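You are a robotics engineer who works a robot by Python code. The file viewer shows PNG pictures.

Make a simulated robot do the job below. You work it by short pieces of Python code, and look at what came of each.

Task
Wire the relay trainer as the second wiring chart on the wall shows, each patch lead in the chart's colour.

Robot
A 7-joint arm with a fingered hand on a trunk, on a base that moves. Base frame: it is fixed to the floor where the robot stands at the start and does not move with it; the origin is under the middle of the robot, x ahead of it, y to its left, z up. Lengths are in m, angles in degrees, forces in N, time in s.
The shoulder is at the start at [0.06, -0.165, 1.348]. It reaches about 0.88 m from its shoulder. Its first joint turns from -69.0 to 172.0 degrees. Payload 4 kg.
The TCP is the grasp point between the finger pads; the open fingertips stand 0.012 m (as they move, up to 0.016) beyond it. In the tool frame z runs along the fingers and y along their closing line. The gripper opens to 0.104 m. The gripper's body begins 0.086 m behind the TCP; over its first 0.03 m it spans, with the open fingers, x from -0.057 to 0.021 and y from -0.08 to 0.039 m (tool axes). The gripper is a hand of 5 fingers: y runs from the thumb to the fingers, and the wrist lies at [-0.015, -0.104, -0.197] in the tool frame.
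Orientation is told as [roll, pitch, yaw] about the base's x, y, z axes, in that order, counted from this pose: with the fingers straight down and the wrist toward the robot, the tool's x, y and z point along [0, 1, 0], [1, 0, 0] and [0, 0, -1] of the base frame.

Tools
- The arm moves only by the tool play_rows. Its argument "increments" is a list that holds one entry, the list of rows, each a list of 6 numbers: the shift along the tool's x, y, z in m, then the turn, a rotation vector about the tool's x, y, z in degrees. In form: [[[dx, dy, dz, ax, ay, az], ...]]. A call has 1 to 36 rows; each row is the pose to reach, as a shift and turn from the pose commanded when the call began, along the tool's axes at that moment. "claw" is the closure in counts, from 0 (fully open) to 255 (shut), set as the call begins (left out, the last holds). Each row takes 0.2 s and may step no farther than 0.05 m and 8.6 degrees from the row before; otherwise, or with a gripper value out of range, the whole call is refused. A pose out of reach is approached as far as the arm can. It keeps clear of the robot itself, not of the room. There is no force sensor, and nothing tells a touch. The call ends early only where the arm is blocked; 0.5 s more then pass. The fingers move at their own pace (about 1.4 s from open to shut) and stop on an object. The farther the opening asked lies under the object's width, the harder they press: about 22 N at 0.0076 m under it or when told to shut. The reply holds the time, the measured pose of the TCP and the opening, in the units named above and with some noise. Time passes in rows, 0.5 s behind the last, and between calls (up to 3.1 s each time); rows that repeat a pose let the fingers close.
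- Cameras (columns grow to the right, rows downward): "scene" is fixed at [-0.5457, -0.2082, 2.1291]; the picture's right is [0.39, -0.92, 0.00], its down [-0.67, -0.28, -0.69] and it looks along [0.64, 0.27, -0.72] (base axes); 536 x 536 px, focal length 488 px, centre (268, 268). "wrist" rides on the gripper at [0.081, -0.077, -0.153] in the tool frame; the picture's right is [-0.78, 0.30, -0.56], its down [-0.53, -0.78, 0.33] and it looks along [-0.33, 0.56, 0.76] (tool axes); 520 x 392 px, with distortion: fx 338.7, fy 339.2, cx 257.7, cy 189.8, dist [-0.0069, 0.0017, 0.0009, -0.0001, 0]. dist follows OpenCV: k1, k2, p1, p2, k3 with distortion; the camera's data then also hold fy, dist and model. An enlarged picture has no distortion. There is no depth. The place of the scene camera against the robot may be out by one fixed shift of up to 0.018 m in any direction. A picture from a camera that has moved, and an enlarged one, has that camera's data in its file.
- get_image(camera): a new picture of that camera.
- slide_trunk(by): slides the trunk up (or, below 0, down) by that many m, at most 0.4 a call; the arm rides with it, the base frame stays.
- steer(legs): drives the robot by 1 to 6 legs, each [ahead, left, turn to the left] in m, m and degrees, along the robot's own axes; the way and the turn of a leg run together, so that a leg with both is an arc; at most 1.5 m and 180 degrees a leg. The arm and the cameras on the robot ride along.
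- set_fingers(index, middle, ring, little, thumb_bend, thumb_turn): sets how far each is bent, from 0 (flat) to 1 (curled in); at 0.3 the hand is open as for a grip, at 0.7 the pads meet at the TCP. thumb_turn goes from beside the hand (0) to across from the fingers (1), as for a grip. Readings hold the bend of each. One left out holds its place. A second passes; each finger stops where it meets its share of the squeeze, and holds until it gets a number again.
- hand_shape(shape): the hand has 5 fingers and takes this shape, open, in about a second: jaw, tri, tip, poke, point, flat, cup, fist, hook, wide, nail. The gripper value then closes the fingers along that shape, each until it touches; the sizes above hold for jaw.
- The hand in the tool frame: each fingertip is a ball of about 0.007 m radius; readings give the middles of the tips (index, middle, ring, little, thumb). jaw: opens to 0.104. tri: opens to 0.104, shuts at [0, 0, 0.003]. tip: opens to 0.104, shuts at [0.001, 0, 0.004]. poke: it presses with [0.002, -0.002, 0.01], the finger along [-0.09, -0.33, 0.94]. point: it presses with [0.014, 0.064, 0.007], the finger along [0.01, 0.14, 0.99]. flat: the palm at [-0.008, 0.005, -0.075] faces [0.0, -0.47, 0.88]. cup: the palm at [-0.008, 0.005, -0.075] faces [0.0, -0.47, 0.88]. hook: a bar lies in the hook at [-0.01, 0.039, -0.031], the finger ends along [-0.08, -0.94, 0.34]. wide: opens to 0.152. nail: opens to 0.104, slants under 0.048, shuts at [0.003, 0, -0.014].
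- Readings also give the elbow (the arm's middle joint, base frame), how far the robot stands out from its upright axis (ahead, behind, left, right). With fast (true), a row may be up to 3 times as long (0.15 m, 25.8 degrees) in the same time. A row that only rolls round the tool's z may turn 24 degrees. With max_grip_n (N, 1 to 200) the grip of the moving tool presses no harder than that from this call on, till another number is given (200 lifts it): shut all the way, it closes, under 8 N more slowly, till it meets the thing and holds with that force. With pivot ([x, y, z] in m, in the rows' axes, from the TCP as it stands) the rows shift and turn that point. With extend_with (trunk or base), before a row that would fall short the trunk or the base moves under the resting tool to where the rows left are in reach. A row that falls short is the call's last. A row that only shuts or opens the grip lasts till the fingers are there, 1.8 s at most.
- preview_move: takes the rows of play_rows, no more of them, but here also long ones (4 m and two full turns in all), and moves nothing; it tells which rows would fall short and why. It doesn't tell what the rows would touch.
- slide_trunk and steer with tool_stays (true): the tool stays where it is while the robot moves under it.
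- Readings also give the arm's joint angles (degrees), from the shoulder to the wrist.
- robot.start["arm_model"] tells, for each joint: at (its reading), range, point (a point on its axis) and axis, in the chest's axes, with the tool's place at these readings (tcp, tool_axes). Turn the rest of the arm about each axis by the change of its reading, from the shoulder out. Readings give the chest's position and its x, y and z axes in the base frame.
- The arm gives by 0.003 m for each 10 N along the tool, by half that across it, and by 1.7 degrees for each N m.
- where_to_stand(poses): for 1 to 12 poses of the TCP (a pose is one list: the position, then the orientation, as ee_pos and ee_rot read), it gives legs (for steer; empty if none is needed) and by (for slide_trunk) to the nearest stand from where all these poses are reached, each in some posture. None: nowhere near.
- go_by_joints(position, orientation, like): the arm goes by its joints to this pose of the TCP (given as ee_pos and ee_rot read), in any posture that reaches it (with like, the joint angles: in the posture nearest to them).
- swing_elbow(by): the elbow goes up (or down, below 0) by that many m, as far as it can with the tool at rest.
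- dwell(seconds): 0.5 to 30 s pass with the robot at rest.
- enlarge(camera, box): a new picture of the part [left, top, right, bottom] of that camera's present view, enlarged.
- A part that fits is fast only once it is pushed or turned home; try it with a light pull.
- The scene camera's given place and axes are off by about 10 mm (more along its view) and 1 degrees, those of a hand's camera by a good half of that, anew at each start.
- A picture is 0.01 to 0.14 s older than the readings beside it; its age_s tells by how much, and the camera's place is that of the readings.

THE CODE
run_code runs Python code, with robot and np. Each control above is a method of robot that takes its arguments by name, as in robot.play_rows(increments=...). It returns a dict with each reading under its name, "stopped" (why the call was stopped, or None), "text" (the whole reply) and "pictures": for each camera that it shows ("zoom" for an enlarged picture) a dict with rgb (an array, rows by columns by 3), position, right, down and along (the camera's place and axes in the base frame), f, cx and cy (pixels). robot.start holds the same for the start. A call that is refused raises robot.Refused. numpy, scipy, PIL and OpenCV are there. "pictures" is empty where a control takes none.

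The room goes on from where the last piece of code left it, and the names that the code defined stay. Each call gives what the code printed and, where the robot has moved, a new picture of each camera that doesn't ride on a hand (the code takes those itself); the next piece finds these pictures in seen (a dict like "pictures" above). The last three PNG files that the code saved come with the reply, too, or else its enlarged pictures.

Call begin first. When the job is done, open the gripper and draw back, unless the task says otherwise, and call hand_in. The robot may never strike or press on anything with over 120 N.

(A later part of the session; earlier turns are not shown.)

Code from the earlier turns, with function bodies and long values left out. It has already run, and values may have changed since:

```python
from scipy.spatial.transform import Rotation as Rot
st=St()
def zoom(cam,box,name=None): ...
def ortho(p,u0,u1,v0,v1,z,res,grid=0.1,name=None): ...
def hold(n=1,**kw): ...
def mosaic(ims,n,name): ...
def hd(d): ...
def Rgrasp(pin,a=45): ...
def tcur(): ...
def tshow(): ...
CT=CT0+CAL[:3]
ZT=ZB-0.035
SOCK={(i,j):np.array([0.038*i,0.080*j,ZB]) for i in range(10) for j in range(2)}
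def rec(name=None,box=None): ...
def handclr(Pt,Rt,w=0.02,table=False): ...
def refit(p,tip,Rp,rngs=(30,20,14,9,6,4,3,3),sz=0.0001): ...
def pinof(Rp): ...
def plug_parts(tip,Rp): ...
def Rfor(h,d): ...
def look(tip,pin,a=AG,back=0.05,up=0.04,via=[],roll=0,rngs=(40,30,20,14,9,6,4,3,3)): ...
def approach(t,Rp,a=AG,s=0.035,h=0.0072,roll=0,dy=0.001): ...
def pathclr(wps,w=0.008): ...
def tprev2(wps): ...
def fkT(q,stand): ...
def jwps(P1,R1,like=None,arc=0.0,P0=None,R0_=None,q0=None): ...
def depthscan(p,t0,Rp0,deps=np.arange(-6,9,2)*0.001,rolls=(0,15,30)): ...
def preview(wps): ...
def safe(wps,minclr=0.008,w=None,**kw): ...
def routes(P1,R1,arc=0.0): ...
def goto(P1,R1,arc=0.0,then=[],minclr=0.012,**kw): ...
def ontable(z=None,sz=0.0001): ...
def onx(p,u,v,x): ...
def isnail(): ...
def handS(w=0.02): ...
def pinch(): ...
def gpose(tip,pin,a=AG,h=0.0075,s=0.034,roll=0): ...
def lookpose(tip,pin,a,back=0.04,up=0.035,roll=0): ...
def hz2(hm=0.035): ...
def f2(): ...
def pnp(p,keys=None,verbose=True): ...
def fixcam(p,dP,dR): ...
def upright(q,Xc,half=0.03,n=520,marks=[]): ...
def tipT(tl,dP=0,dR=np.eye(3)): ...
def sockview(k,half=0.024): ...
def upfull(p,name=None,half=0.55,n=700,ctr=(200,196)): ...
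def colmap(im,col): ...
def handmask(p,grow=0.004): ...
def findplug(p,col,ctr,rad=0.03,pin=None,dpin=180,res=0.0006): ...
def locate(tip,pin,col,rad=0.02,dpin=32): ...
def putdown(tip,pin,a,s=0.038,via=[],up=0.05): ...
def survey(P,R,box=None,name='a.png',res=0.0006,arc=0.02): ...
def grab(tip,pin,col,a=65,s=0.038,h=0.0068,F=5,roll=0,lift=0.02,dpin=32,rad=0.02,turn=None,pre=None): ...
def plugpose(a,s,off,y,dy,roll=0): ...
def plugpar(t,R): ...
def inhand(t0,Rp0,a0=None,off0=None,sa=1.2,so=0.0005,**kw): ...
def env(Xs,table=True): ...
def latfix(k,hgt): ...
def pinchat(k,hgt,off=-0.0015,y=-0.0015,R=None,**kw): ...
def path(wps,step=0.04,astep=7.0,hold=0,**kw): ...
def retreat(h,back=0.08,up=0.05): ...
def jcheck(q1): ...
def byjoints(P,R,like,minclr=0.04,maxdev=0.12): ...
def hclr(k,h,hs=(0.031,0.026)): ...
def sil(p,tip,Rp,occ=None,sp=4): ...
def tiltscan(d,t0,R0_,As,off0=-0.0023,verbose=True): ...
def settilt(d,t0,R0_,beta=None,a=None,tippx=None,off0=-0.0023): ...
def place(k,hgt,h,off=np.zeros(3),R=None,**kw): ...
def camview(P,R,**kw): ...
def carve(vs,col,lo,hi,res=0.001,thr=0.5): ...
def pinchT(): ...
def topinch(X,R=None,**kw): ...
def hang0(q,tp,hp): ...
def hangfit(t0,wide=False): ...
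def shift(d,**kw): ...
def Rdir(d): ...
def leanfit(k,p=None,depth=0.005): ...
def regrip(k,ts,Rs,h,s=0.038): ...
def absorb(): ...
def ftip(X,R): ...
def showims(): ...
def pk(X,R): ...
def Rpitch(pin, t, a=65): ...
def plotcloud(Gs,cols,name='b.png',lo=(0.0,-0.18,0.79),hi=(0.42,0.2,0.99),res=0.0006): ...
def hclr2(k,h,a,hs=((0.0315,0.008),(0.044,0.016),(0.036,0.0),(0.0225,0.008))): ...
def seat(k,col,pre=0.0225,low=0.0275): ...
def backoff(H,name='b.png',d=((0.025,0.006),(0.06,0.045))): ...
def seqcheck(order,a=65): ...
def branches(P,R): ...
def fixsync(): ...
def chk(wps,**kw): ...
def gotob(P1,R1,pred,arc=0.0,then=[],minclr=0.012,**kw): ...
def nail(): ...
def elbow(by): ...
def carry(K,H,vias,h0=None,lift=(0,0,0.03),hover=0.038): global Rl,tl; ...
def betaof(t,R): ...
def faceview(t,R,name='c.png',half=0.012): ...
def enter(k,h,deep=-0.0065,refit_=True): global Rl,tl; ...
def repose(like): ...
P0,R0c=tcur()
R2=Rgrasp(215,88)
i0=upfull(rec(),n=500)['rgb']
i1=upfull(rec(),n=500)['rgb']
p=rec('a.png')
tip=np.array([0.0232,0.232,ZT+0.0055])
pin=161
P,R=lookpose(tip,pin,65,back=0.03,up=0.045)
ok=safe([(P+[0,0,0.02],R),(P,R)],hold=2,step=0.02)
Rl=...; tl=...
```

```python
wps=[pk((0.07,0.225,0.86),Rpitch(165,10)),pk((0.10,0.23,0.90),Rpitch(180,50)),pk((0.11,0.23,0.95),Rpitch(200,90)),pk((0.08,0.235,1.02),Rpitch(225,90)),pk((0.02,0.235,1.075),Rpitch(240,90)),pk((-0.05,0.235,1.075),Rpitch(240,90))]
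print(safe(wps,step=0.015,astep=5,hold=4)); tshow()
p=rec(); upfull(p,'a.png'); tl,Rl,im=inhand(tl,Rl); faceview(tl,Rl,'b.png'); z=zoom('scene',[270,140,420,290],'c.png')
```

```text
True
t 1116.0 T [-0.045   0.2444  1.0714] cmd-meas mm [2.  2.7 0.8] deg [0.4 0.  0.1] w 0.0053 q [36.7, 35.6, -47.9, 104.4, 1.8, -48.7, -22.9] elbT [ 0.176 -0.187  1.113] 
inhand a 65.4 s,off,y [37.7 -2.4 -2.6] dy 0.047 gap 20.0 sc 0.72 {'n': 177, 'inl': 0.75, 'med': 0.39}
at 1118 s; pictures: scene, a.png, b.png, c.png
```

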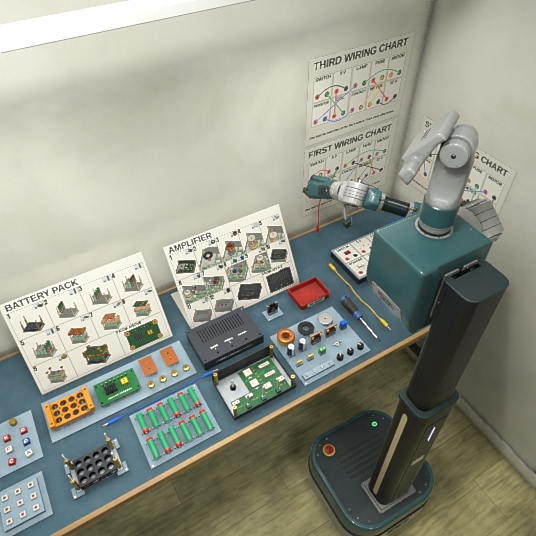

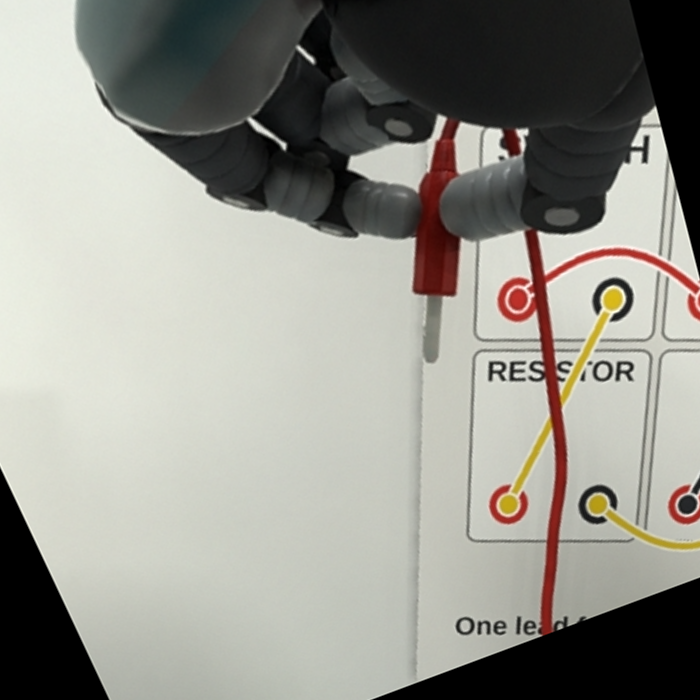

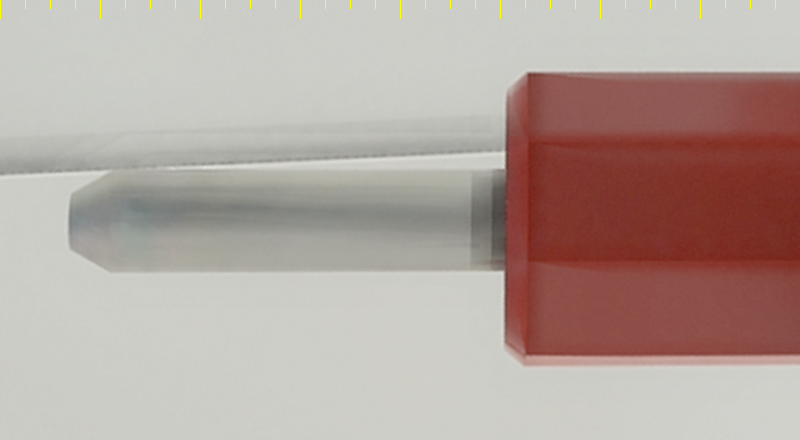

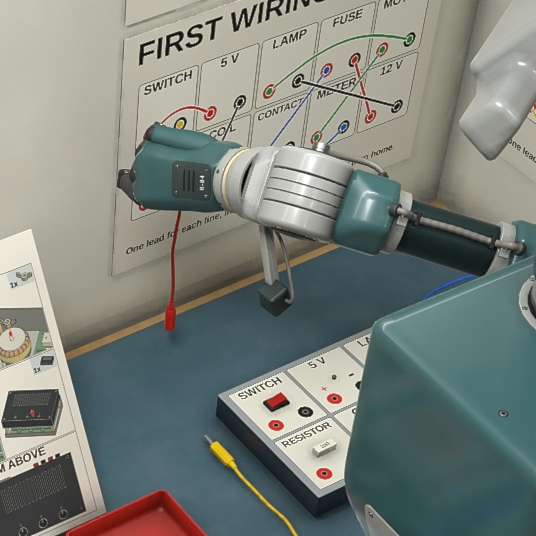

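```python
K=(4,1); print([(h,hclr(K,h).tolist()) for h in (25,30,35,40,45,50,55,60,65,70)])
wps=[pk((-0.055,0.235,1.05),Rpitch(240,90)),pk((-0.02,0.20,1.015),Rpitch(238,90)),pk((0.03,0.165,0.985),Rpitch(236,90)),pk((0.08,0.125,0.958),Rpitch(234,90)),pk((0.12,0.09,0.938),Rpitch(232,90))]
print(safe(wps,step=0.01,astep=4,hold=2)); tshow()
p=rec(); upfull(p,'a.png'); tl,Rl,im=inhand(tl,Rl); faceview(tl,Rl,'b.png'); z=zoom('scene',[290,180,400,290],'c.png')
```

```text
[(25, [14.9, 22.8, 19.4]), (30, [14.3, 21.6, 17.9]), (35, [13.8, 21.2, 17.3]), (40, [11.7, 21.2, 17.6]), (45, [10.9, 19.8, 16.3]), (50, [11.4, 18.0, 15.9]), (55, [9.4, 16.2, 15.0]), (60, [8.4, 14.3, 13.3]), (65, [7.8, 12.1, 10.8]), (70, [5.2, 10.0, 8.4])]
True
t 1124.6 T [0.1276 0.0967 0.9342] cmd-meas mm [1.  4.2 1. ] deg [ 0.4 -0.1  0.1] w 0.0053 q [-6.7, 51.1, -25.5, 109.6, -28.1, -28.7, 3.1] elbT [ 0.245 -0.378  1.115] 
inhand a 65.0 s,off,y [37.3 -2.4 -2.4] dy 0.04 gap 20.0 sc 0.64 {'n': 170, 'inl': 0.79, 'med': 0.35}
at 1125 s; pictures: scene, a.png, b.png, c.png
```

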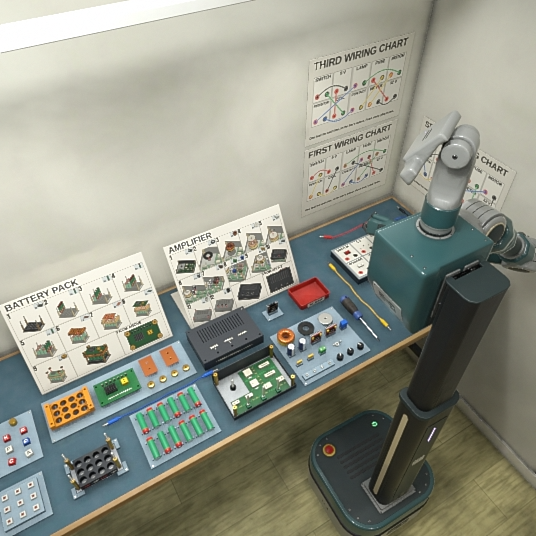

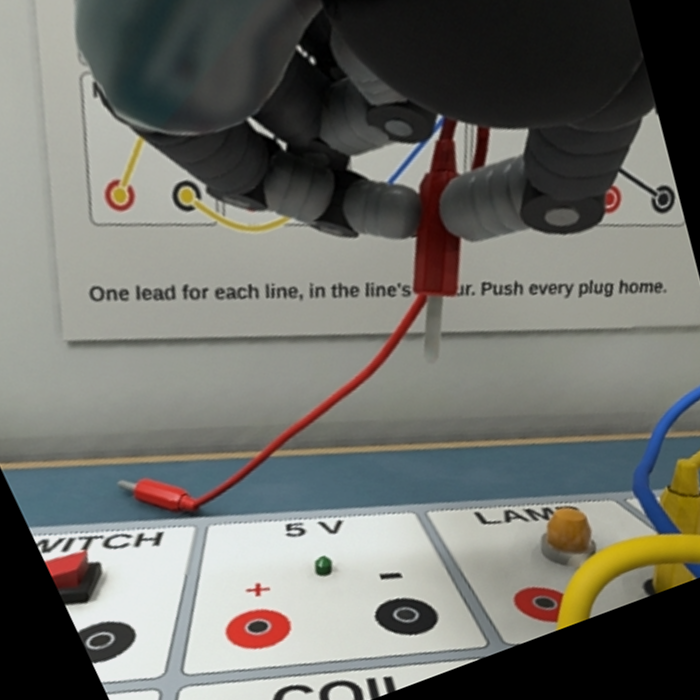

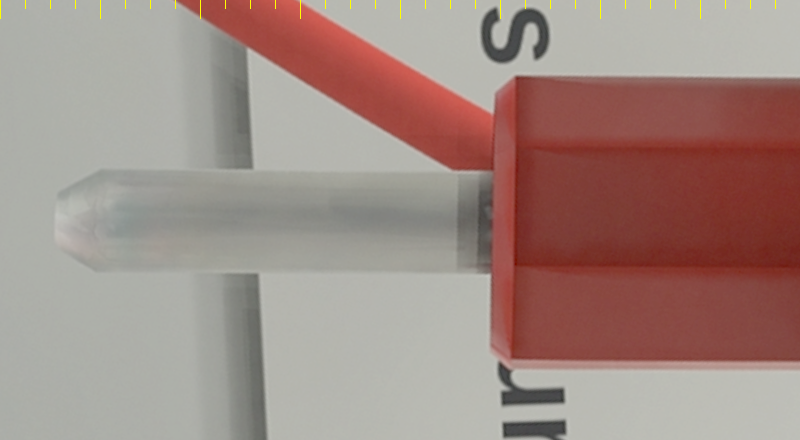

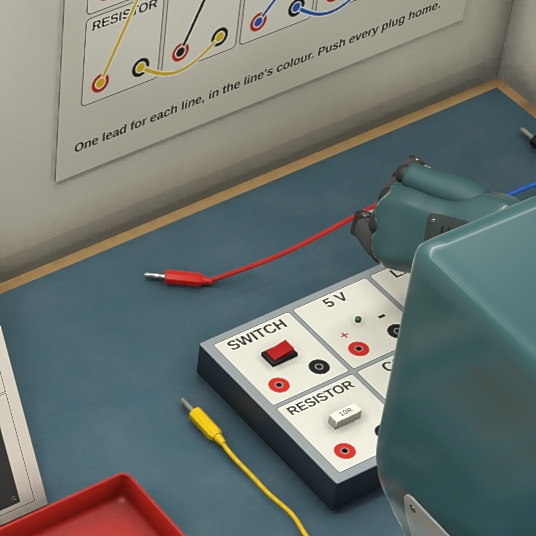

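```python
tl,Rl=settilt(st.ih,tl,Rl,beta=-0.5); st.a0=plugpar(tl,Rl)[0]; Rtrue=Rl.copy()
def fakeR(Rl,a):
    a_,s,o,y,dy=plugpar(tl,Rl); return plugpose(a,s,o,y,dy)[1]
H=50; Rl=fakeR(Rtrue,66.5); print(hclr(K,H))
R2=Rfor(H,Rl[:,2]); assert safe([(SOCK[K]+[-0.008,0,0.055]-R2@tl,R2),(SOCK[K]+[0,0,0.045]-R2@tl,R2)],step=0.01,hold=2)
p=rec(); st.dP,st.dR=pnp(p); i0=upfull(p,n=520)['rgb']
place(K,0.026,H,step=0.006,hold=2); p=rec(); st.dP,st.dR=pnp(p); i1=upfull(p,n=520)['rgb']; mosaic([i0,i1],2,'a.png')
t2,R2_,im=inhand(tl,Rtrue); print(np.round((t2-tl)*1000,2)); faceview(t2,R2_,'b.png')
```

```text
settilt [69.8458  0.0373 -0.0026 -0.0024  0.0084] beta -0.5 {'n': 173, 'inl': 0.79, 'med': 0.29}
[ 9.3 17.7 13.9]
pnp [(2, 1), (3, 1), (4, 1)] d mm [ 0.4 -0.7  0. ] deg [-0.05  0.39  0.64] res 0.79
pnp [(2, 1), (4, 1)] d mm [-0.5 -1.7  0.3] deg [-0.09  0.07  0.03] res 0.01
inhand a 69.6 s,off,y [37.3 -2.4 -2.4] dy 0.01 gap 20.0 sc 0.61 {'n': 159, 'inl': 0.79, 'med': 0.23}
[-0.01 -0.   -0.04]
at 1127 s; pictures: scene, a.png, b.png
```

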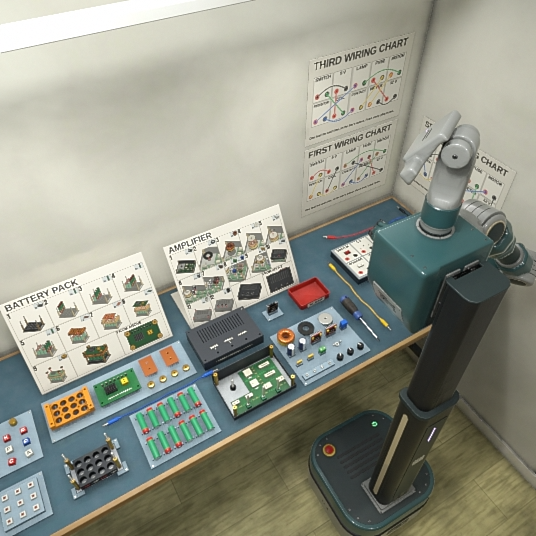

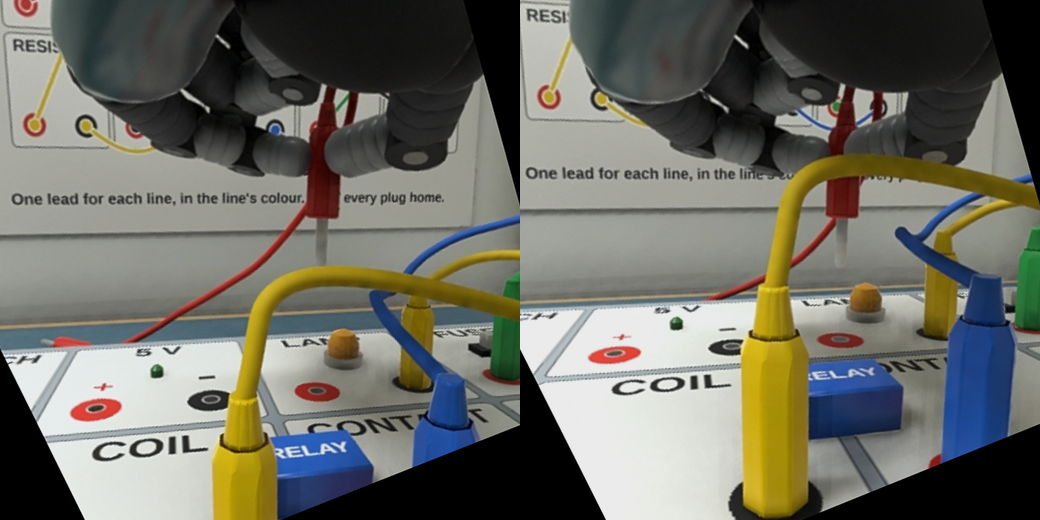

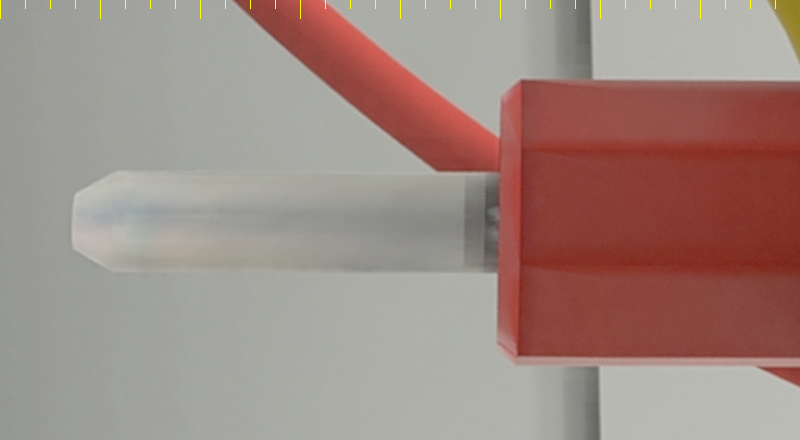

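```python
place(K,0.02,H,step=0.006,hold=2); latfix(K,0.02); ims=[sockview(K,0.03)[0]['rgb']]
place(K,0.003,H,step=0.005,hold=2); ims.append(sockview(K)[0]['rgb'])
place(K,-0.002,H,step=0.002,hold=2); ims.append(sockview(K)[0]['rgb']); tshow()
place(K,-0.0055,H,step=0.002,hold=2); ims.append(sockview(K)[0]['rgb']); tshow()
mosaic([i[40:470,80:440] for i in ims],4,'c.png')
```

```text
latfix mm [ 0.01 -0.03 -0.09]
t 1130.7 T [0.1582 0.0891 0.8679] cmd-meas mm [ 1.2  4.5 -0. ] deg [ 0.2 -0.1  0.1] w 0.0053 q [-11.6, 39.8, -17.3, 96.3, -46.6, -16.7, 10.5] elbT [ 0.198 -0.404  1.072] 
t 1131.6 T [0.158  0.0878 0.8658] cmd-meas mm [ 1.4  5.8 -1.4] deg [ 0.2 -0.1  0.1] w 0.0053 q [-11.6, 39.2, -17.0, 95.9, -47.1, -16.3, 10.5] elbT [ 0.196 -0.399  1.069]
at 1132 s; pictures: scene, c.png
```

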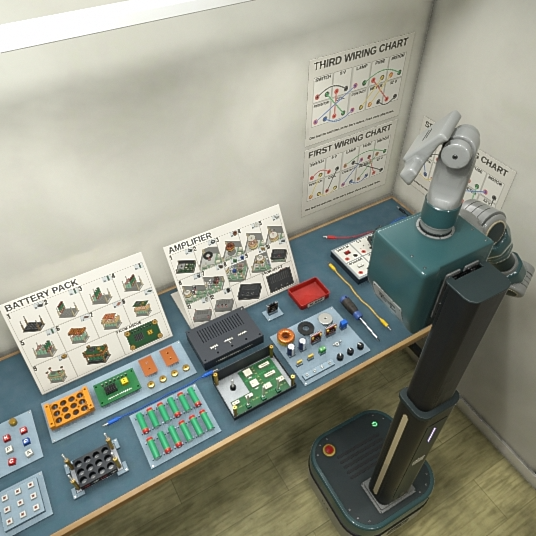

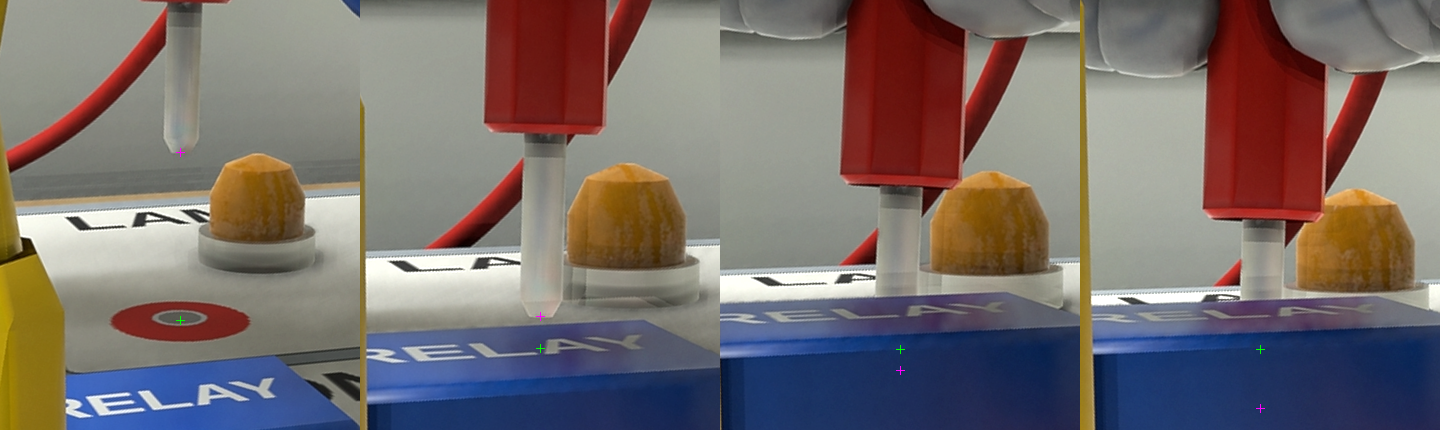

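```python
pinchat(K,0.032,off=-0.0023,y=-0.002,step=0.002,hold=1); tshow()
ims=seat(K,'red',pre=0.0245); mosaic(ims,4,'c.png'); backoff(H,d=((0.014,0.02),(0.035,0.075)))
```

```text
t 1132.1 T [0.1567 0.0895 0.8656] cmd-meas mm [ 1.8  2.5 -1.2] deg [ 0.1 -0.2  0.2] w 0.0054 q [-11.8, 39.2, -17.0, 96.1, -47.1, -16.5, 10.5] elbT [ 0.193 -0.404  1.07 ] 
0.0 [0.77, 1.0, 1.0, 1.0, 1.0, 1.0] [[5.2, 2.8, -14.0], [-8.1, -3.2, -57.9], [-25.1, -6.0, -65.2], [2.4, -5.9, -16.3]]
t 1141.2 T [0.1586 0.0909 0.8685] cmd-meas mm [ 0.7  1.3 -8.6] deg [-0.1  0.1  0.3] w 0.0 q [-11.5, 39.3, -16.9, 96.0, -46.7, -16.4, 10.0] elbT [ 0.196 -0.403  1.072]
at 1147 s; pictures: scene, c.png, b.png
```

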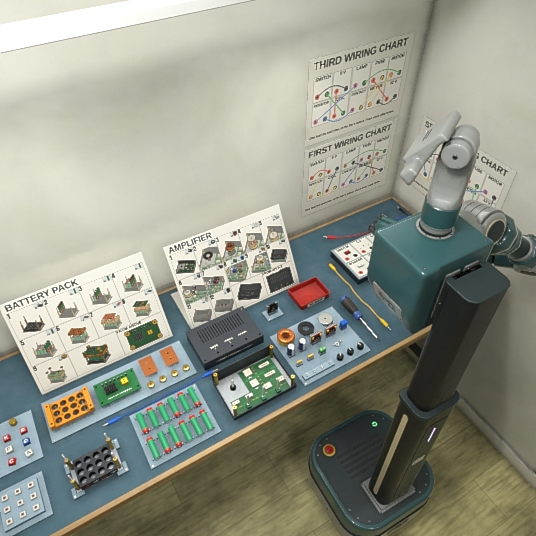

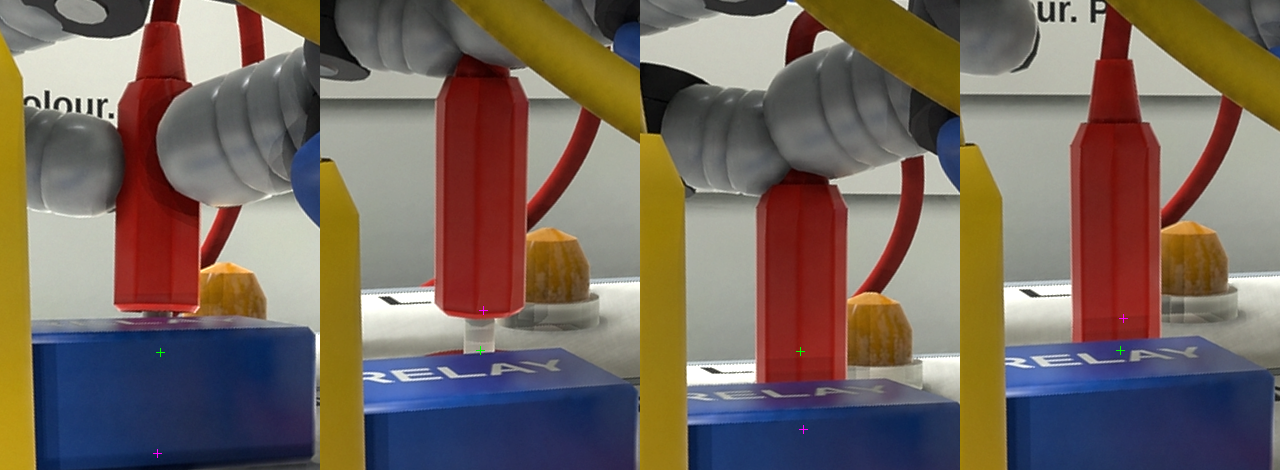

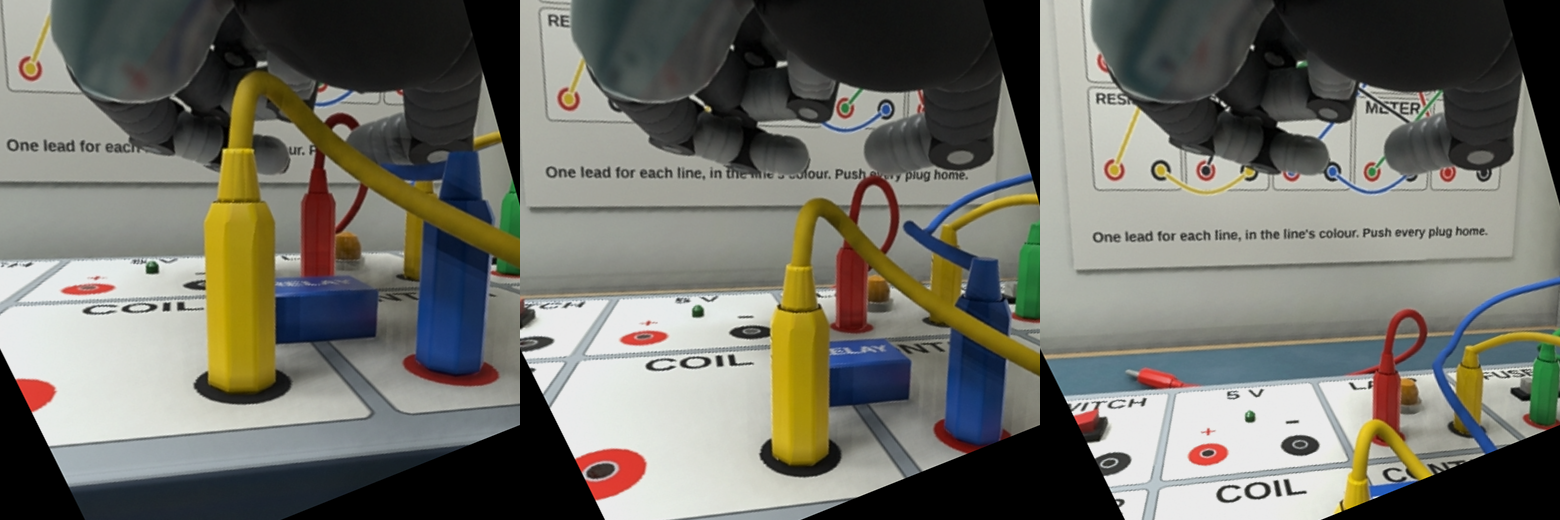

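```python
st.dP=np.zeros(3); st.dR=np.eye(3)
p=rec(); sc,tip,pin=findplug(p,'red',np.array([0.03,0.23]),0.04,160,40); print(sc,tip,pin)
P0,R0c=tcur(); safe([(P0+[-0.03,0.0,0.02],R0c)],step=0.02)
P,R=lookpose(tip,pin,65,back=0.035,up=0.05); print(P,handclr(P,R,0.022).min())
ok=goto(P+[0,0,0.06],R,then=[(P,R)],hold=2,minclr=0.008,step=0.03,arc=0.02); tshow(); p=rec('a.png'); sc,tip,pin=findplug(p,'red',tip-0.03*hd(pin),0.025,pin,30); print(sc,tip,pin)
if ok and sc>0.8:
    st.a0=65; g=grab(tip,pin,'red',F=16,h=0.0066); showims()
    if g: tl,Rl=g
```

```text
0.7494695 [0.0113 0.2587 0.8055] 132
[0.0551 0.2101 0.8432] 0.03132430980258428
t 1152.6 T [0.0548 0.2064 0.8429] cmd-meas mm [0.3 3.7 0.3] deg [ 0.2  0.1 -0. ] w 0.0213 q [15.5, 12.8, -9.0, 79.1, -5.5, -53.5, 67.4] elbT [ 0.058 -0.257  1.018] 
1.195264 [0.0128 0.2529 0.8055] 142
look 1.2 [0.0132 0.2524 0.8056] 141.1 moved 0.9 {'n': 170, 'inl': 0.95, 'med': 0.09}
near [0.0139 0.2521 0.8056] 141.0 {'n': 158, 'inl': 0.97, 'med': 0.08}
inhand a 64.4 s,off,y [37.2 -2.2 -2.5] dy -0.086 gap 20.7 sc 0.92 {'n': 168, 'inl': 0.96, 'med': 0.12}
at 1159 s; pictures: scene, a.png, c.png
```

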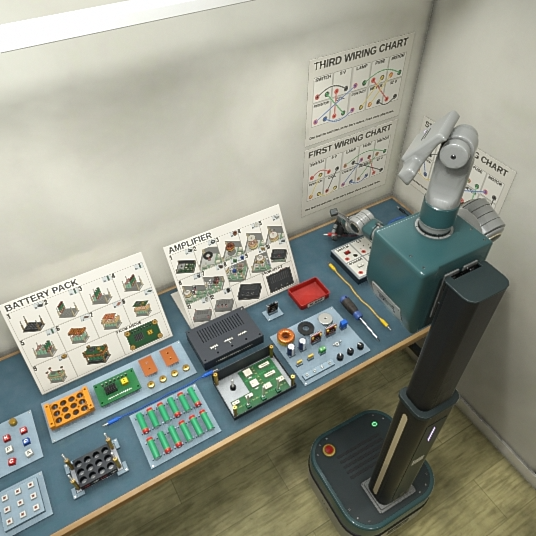

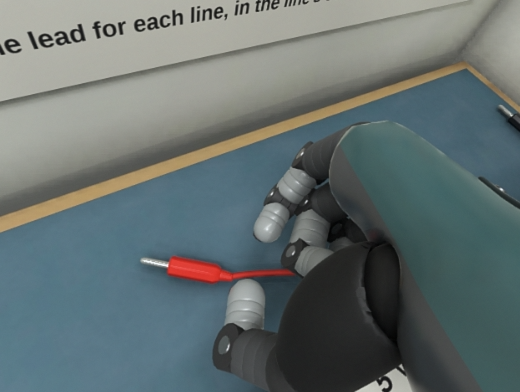

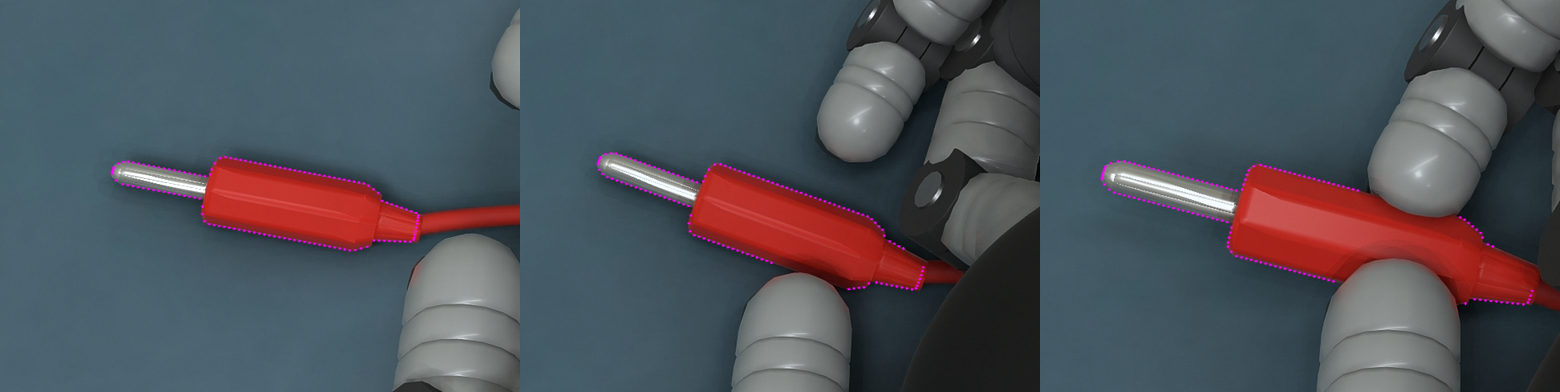

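```python
K=(2,1); H=45
assert safe([pk((0.05,0.22,0.86),Rpitch(150,5)),pk((0.06,0.20,0.90),Rpitch(185,40))],step=0.02,astep=5)
carry(K,H,[(0.065,0.17,0.885),(0.072,0.12,0.882)],h0=40,lift=(0,0,0.005)); faceview(tl,Rl,'a.png')
```

```text
[(35, [19.5, 32.0, 26.5]), (40, [19.5, 29.9, 26.6]), (45, [19.7, 27.1, 25.8]), (50, [20.4, 25.1, 23.6]), (55, [19.3, 23.9, 22.2])]
t 1165.5 T [0.0704 0.175  0.9194] cmd-meas mm [ 1.8  4.6 -0.1] deg [ 0.3 -0.1  0.3] w 0.0055 q [17.5, 39.7, -47.9, 96.2, -35.8, -47.0, 17.4] elbT [ 0.193 -0.275  1.076] 
inhand a 65.5 s,off,y [37.1 -2.3 -2.4] dy -0.083 gap 20.7 sc 0.75 {'n': 167, 'inl': 0.87, 'med': 0.33}
t 1167.4 T [0.0801 0.0865 0.9067] cmd-meas mm [2.2 3.6 0.8] deg [ 0.2 -0.1  0.2] w 0.0055 q [3.5, 49.4, -46.8, 107.6, -47.1, -46.1, 27.0] elbT [ 0.239 -0.339  1.105] 
pnp [(0, 1), (1, 1), (2, 1), (3, 1)] d mm [ 0.1 -1.2 -0.1] deg [-0.07  0.14 -0.02] res 0.02
inhand a 65.7 s,off,y [37.1 -2.4 -2.5] dy -0.085 gap 19.5 sc 0.65 {'n': 160, 'inl': 0.8, 'med': 0.43}
[19.3 26.9 25.7]
at 1167 s; pictures: scene, b.png, c.png, a.png
```

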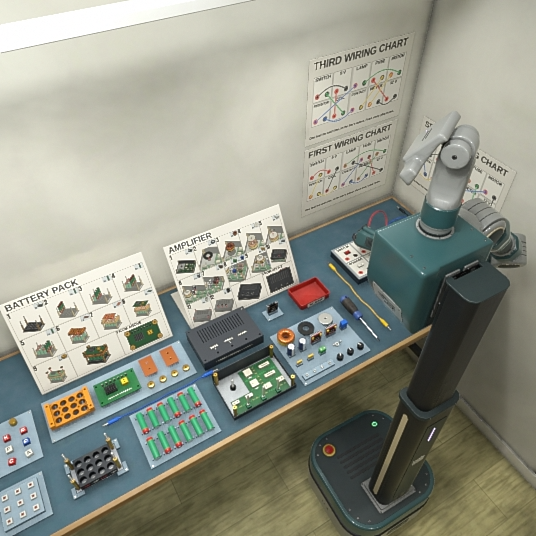

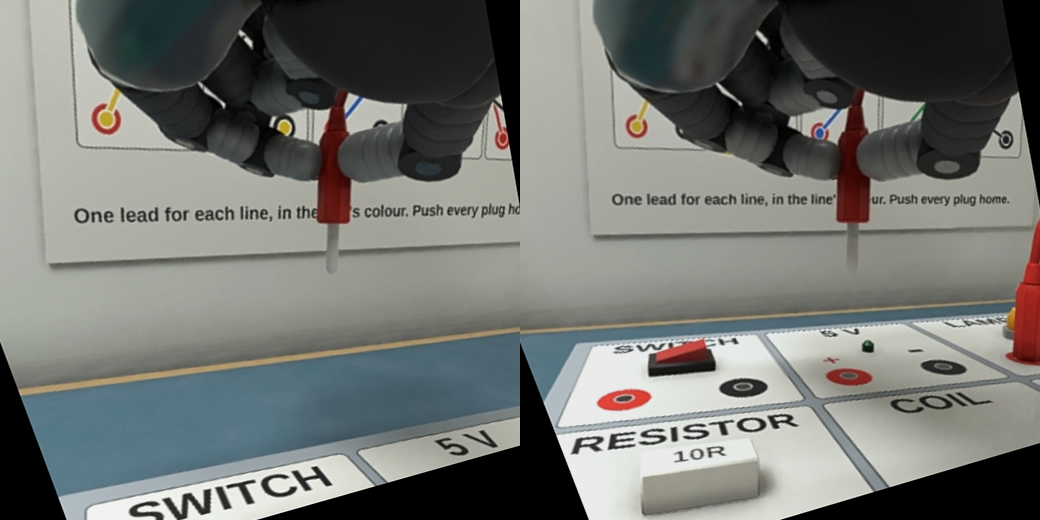

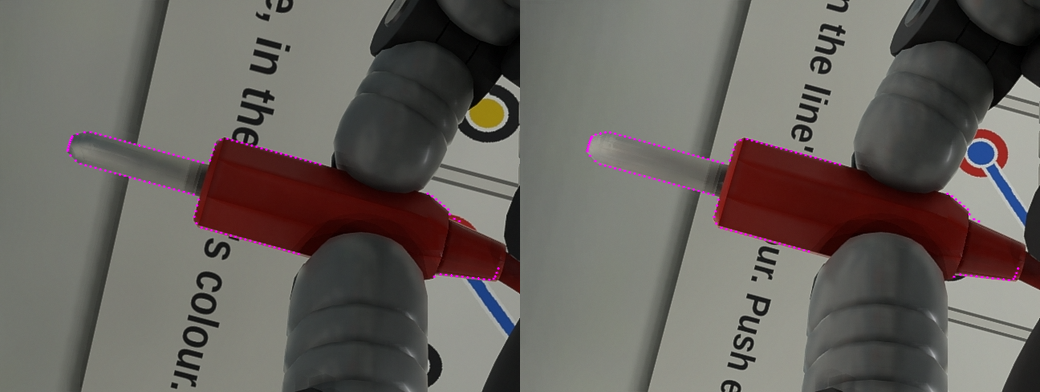

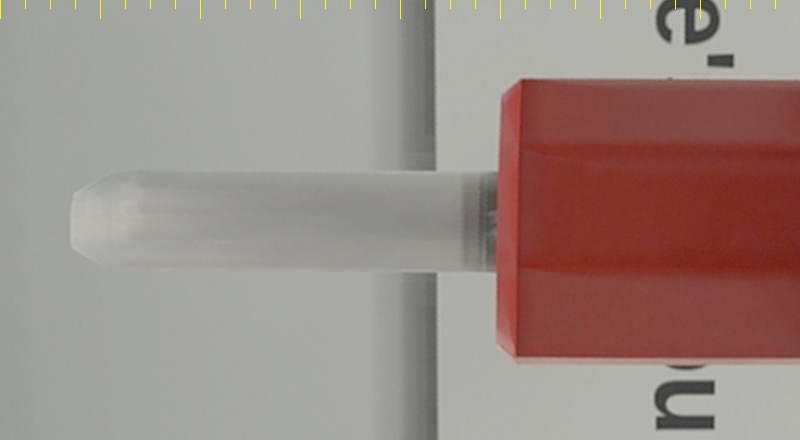

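```python
print(betaof(tl,Rl)); t_old=tl.copy()
tl,Rl=settilt(st.ih,tl,Rl,beta=-0.7); st.a0=plugpar(tl,Rl)[0]; print(np.round((tl-t_old)*1000,2)); print(hclr(K,H))
ims=enter(K,H); mosaic(ims,3,'c.png')
```

```text
-2.130625172869374
settilt [67.0201  0.0371 -0.0026 -0.0024 -0.0934] beta -0.7 {'n': 160, 'inl': 0.8, 'med': 0.39}
[ 0.25 -0.23 -0.6 ]
[19.3 26.4 25.4]
pnp [(0, 1), (1, 0), (1, 1), (2, 1), (3, 1)] d mm [-0.5 -1.  -0.1] deg [-0.28  0.05 -0.05] res 0.39
inhand a 66.6 s,off,y [37.1 -2.5 -2.4] dy -0.092 gap 19.5 sc 0.66 {'n': 159, 'inl': 0.79, 'med': 0.25}
tip change [-0.06  0.03  0.09]
latfix mm [0.19 0.02 0.54]
t 1172.6 T [0.0804 0.0869 0.8645] cmd-meas mm [ 2.2  4.  -1.7] deg [0.2 0.3 0.2] w 0.0057 q [2.2, 44.1, -46.8, 98.2, -58.7, -43.0, 34.9] elbT [ 0.212 -0.345  1.083]
at 1173 s; pictures: scene, c.png
```

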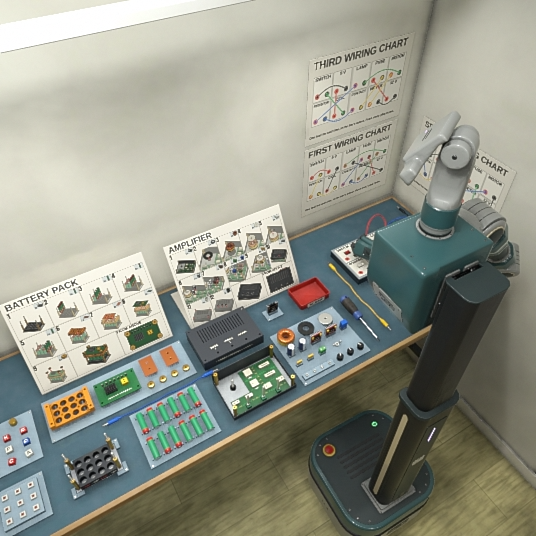

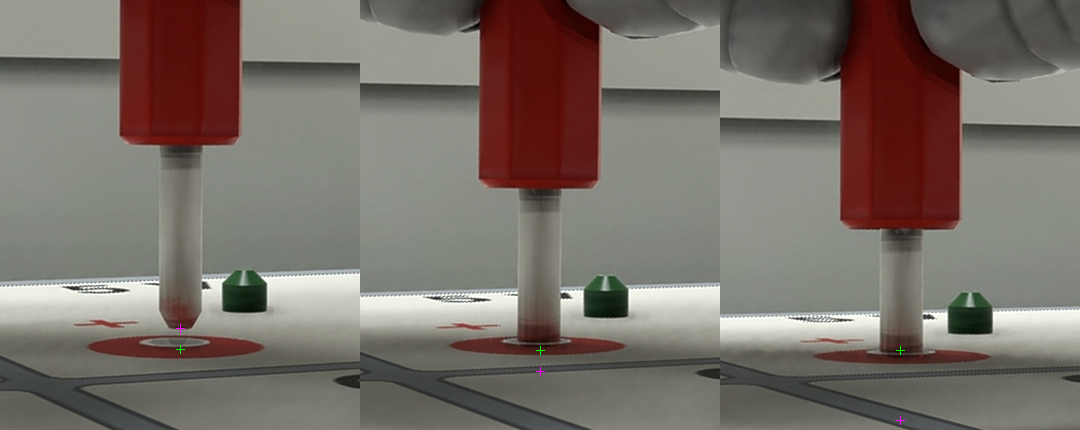

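```python
ims=seat(K,'red',pre=0.0235); mosaic(ims,4,'c.png'); backoff(H,d=((0.022,0.012),(0.06,0.06)))
```

```text
0.0 [0.77, 0.97, 0.99, 1.0, 0.5, 1.0] [[4.2, 3.0, -13.8], [-8.9, -4.0, -52.7], [-24.9, -6.4, -61.4], [3.0, -8.3, -14.9]]
t 1181.6 T [0.0818 0.0879 0.8704] cmd-meas mm [  2.1   3.1 -10.5] deg [-0.4  0.2  0.2] w 0.0 q [2.6, 44.8, -47.3, 98.6, -58.5, -43.3, 35.5] elbT [ 0.215 -0.342  1.086]
at 1187 s; pictures: scene, c.png, b.png
```

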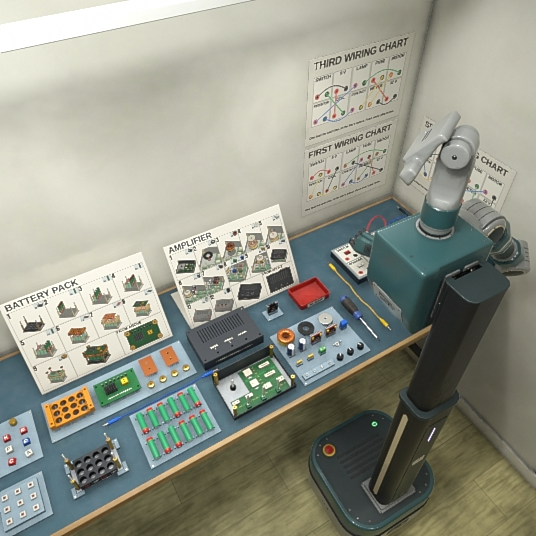

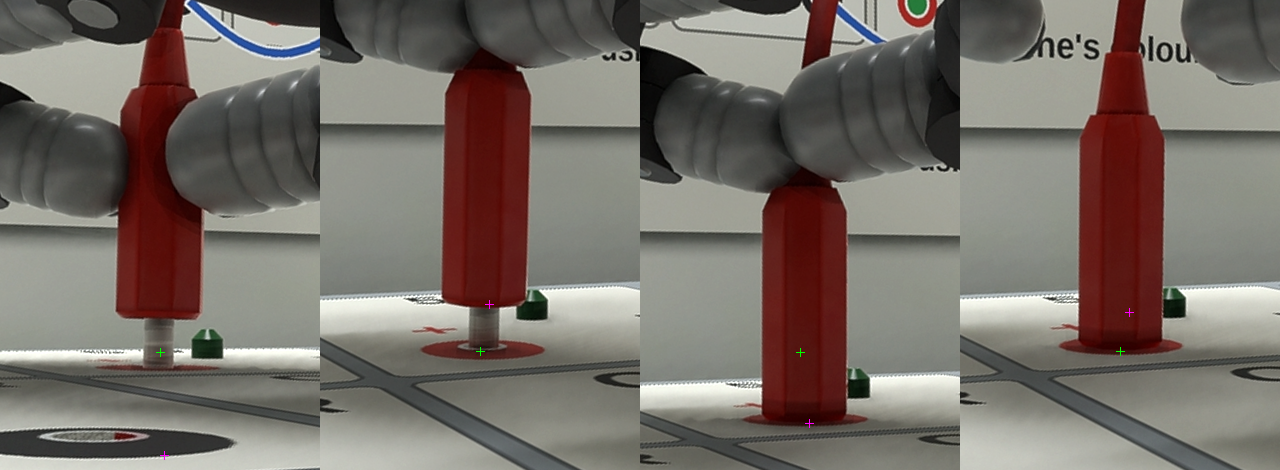

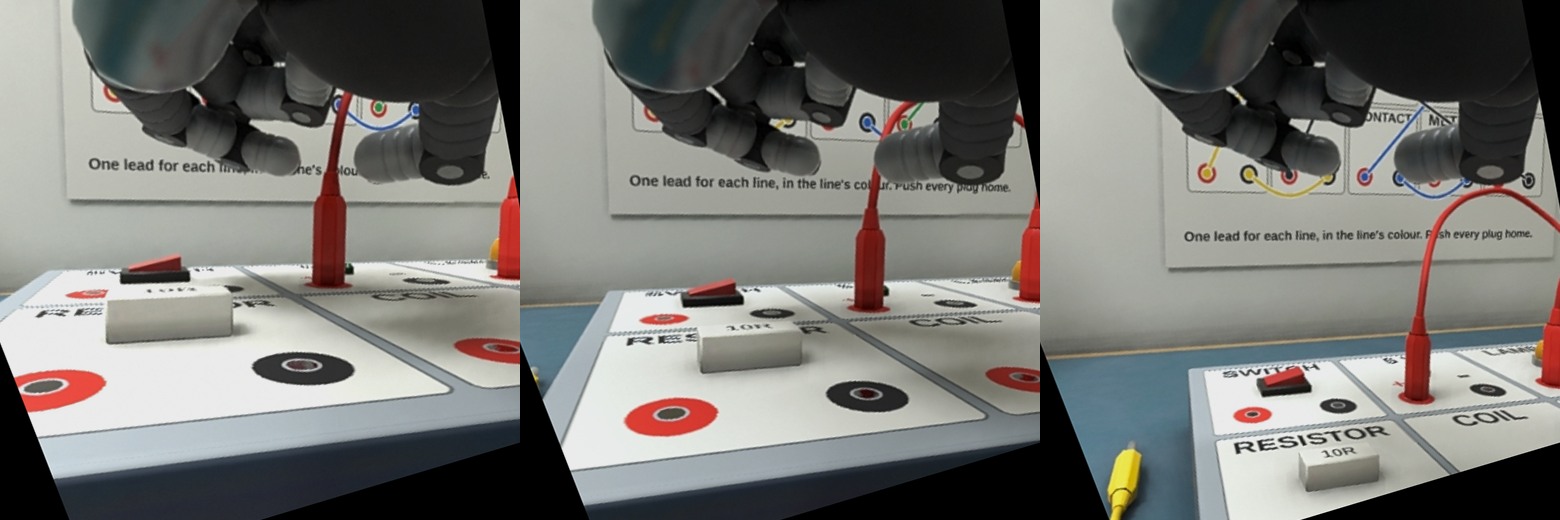

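```python
st.dP=np.zeros(3); st.dR=np.eye(3)
def Rroll(yaw,a,ro): return Rot.from_rotvec(hd(yaw)*np.radians(ro)).as_matrix()@Rgrasp(yaw,a)
R=Rroll(90,72,-15); print(R@np.array([0,0,-1.]))
w_=ftip((0.400,-0.088,ZT+0.009),R); print(branches(*w_))
for c in ([0.023,0.041,-0.06],[-0.058,0.041,-0.06],[0,0.03,-0.035],[0.0,-0.03,-0.04],CT,[-0.015,-0.104,-0.197]): print(c,w_[0]+R@np.array(c))
P0,R0c=tcur(); safe([(np.array([0.06,-0.08,0.97]),R0c)],step=0.025)
ok=gotob(np.array([0.31,-0.14,0.92]),R,lambda q:q[5]<0 and abs(q[4])<90,step=0.03,hold=1,arc=0.03); tshow()
```

```text
[-0.2462 -0.309   0.9187]
[([-10, 7, 40, 89, 153, 43, -109], 10), ([63, 4, 135, 89, -155, 36, 93], 8), ([57, -2, 127, 89, 21, -33, -73], 20), ([-20, 25, 21, 89, -24, -52, 98], 45)]
[0.023, 0.041, -0.06] [ 0.4213 -0.089   0.8828]
[-0.058, 0.041, -0.06] [ 0.4278 -0.166   0.8586]
[0, 0.03, -0.035] [ 0.4187 -0.1031  0.8501]
[0.0, -0.03, -0.04] [ 0.3595 -0.1046  0.8392]
[ 0.0724 -0.0636 -0.1454] [ 0.2954 -0.0684  0.9489]
[-0.015, -0.104, -0.197] [ 0.2506 -0.1674  0.9598]
t 1194.9 T [ 0.3076 -0.144   0.9212] cmd-meas mm [ 2.4  4.  -1.2] deg [ 0.2 -0.2  0. ] w 0.0202 q [-48.1, 59.3, 5.6, 124.2, -10.0, -84.7, 134.6] elbT [ 0.278 -0.484  1.204]
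at 1195 s; pictures: scene
```

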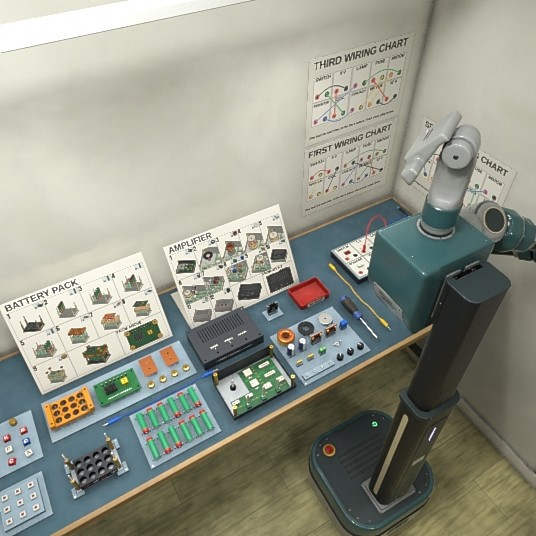

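```python
st.last=robot.hand_shape(shape='poke'); hold(4); f2(); TIPK=np.array(st.last['fingertips'][0])
chk([ftip((0.375,-0.135,ZT+0.05),R)],step=0.015,hold=2); tshow()
p=rec('a.png'); print(findplug(p,'black',np.array([0.388,-0.09]),0.015,270,20)); ortho(p,0.3,0.46,-0.18,0.0,ZT+0.0055,0.0003,grid=0.02,name='b.png')
```

```text
0.0002 [0.71, 0.93, 0.95, 0.96, 1.0, 1.0] [[2.6, 0.5, 2.7], [-9.5, -3.4, -46.4], [-24.9, -7.1, -55.3], [5.9, -3.6, -40.2]]
t 1199.4 T [ 0.3723 -0.1427  0.8544] cmd-meas mm [ 1.7  4.4 -2.8] deg [ 0.1 -0.1 -0.1] w 0.0002 q [-42.3, 57.5, 0.7, 106.0, -12.3, -69.5, 136.6] elbT [ 0.27  -0.478  1.185] 
(np.float32(1.117255), array([ 0.3874, -0.1182,  0.8055]), np.int64(270))
at 1199 s; pictures: scene, a.png, b.png
```

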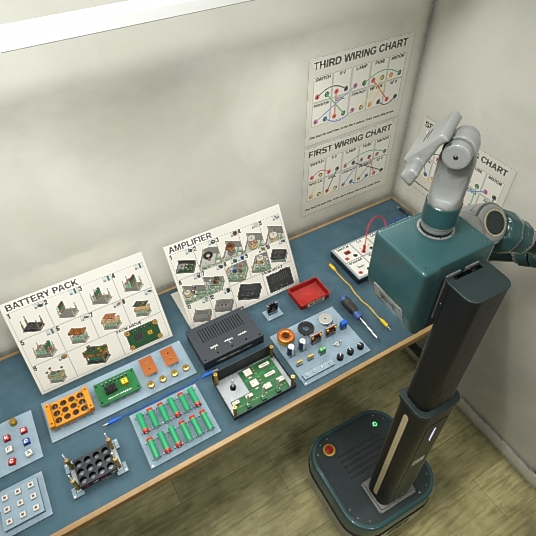

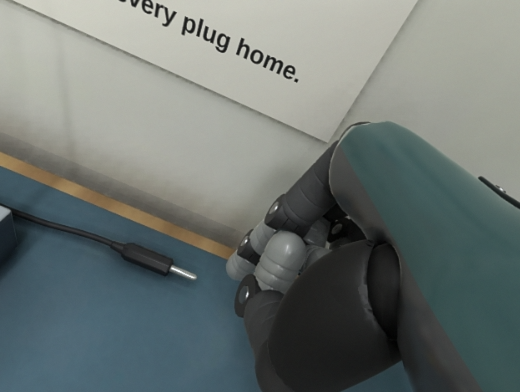

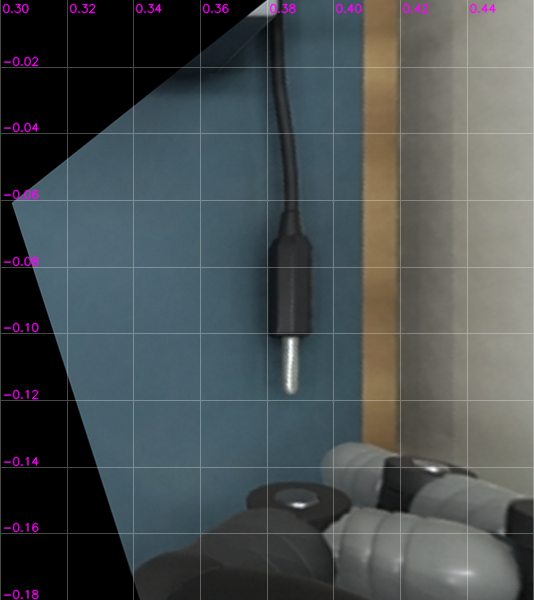

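```python
chk([ftip((0.399,-0.085,ZT+0.035),R),ftip((0.400,-0.082,ZT+0.008),R)],step=0.01,hold=2); tshow(); i0=upfull(rec(),n=500)['rgb']
chk([ftip((0.37,-0.083,ZT+0.008),R),ftip((0.348,-0.088,ZT+0.008),R)],step=0.006,hold=1); i1=upfull(rec(),n=500)['rgb']
chk([ftip((0.353,-0.09,ZT+0.025),R),ftip((0.32,-0.14,ZT+0.065),Rgrasp(80,85))],step=0.015,hold=1); tshow(); nail()
mosaic([i0,i1],2,'c.png'); p=rec('a.png'); sc,tip,pin=findplug(p,'black',np.array([0.335,-0.085]),0.03,240,50); print(sc,tip,pin)
```

```text
t 1202.5 T [ 0.3956 -0.0904  0.8114] cmd-meas mm [ 3.4  5.1 -1.8] deg [ 0.1 -0.1 -0.1] w 0.0002 q [-23.7, 52.8, -8.9, 90.2, -13.1, -63.4, 131.3] elbT [ 0.255 -0.435  1.137] 
t 1206.9 T [ 0.3166 -0.1471  0.8698] cmd-meas mm [ 2.4  4.4 -2.3] deg [-0.   0.   0.2] w 0.0002 q [-33.9, 57.8, 4.0, 112.1, 15.7, -87.3, 124.2] elbT [ 0.272 -0.455  1.175] 
1.1058302 [ 0.3227 -0.1067  0.8055] 242
at 1211 s; pictures: scene, c.png, a.png
```

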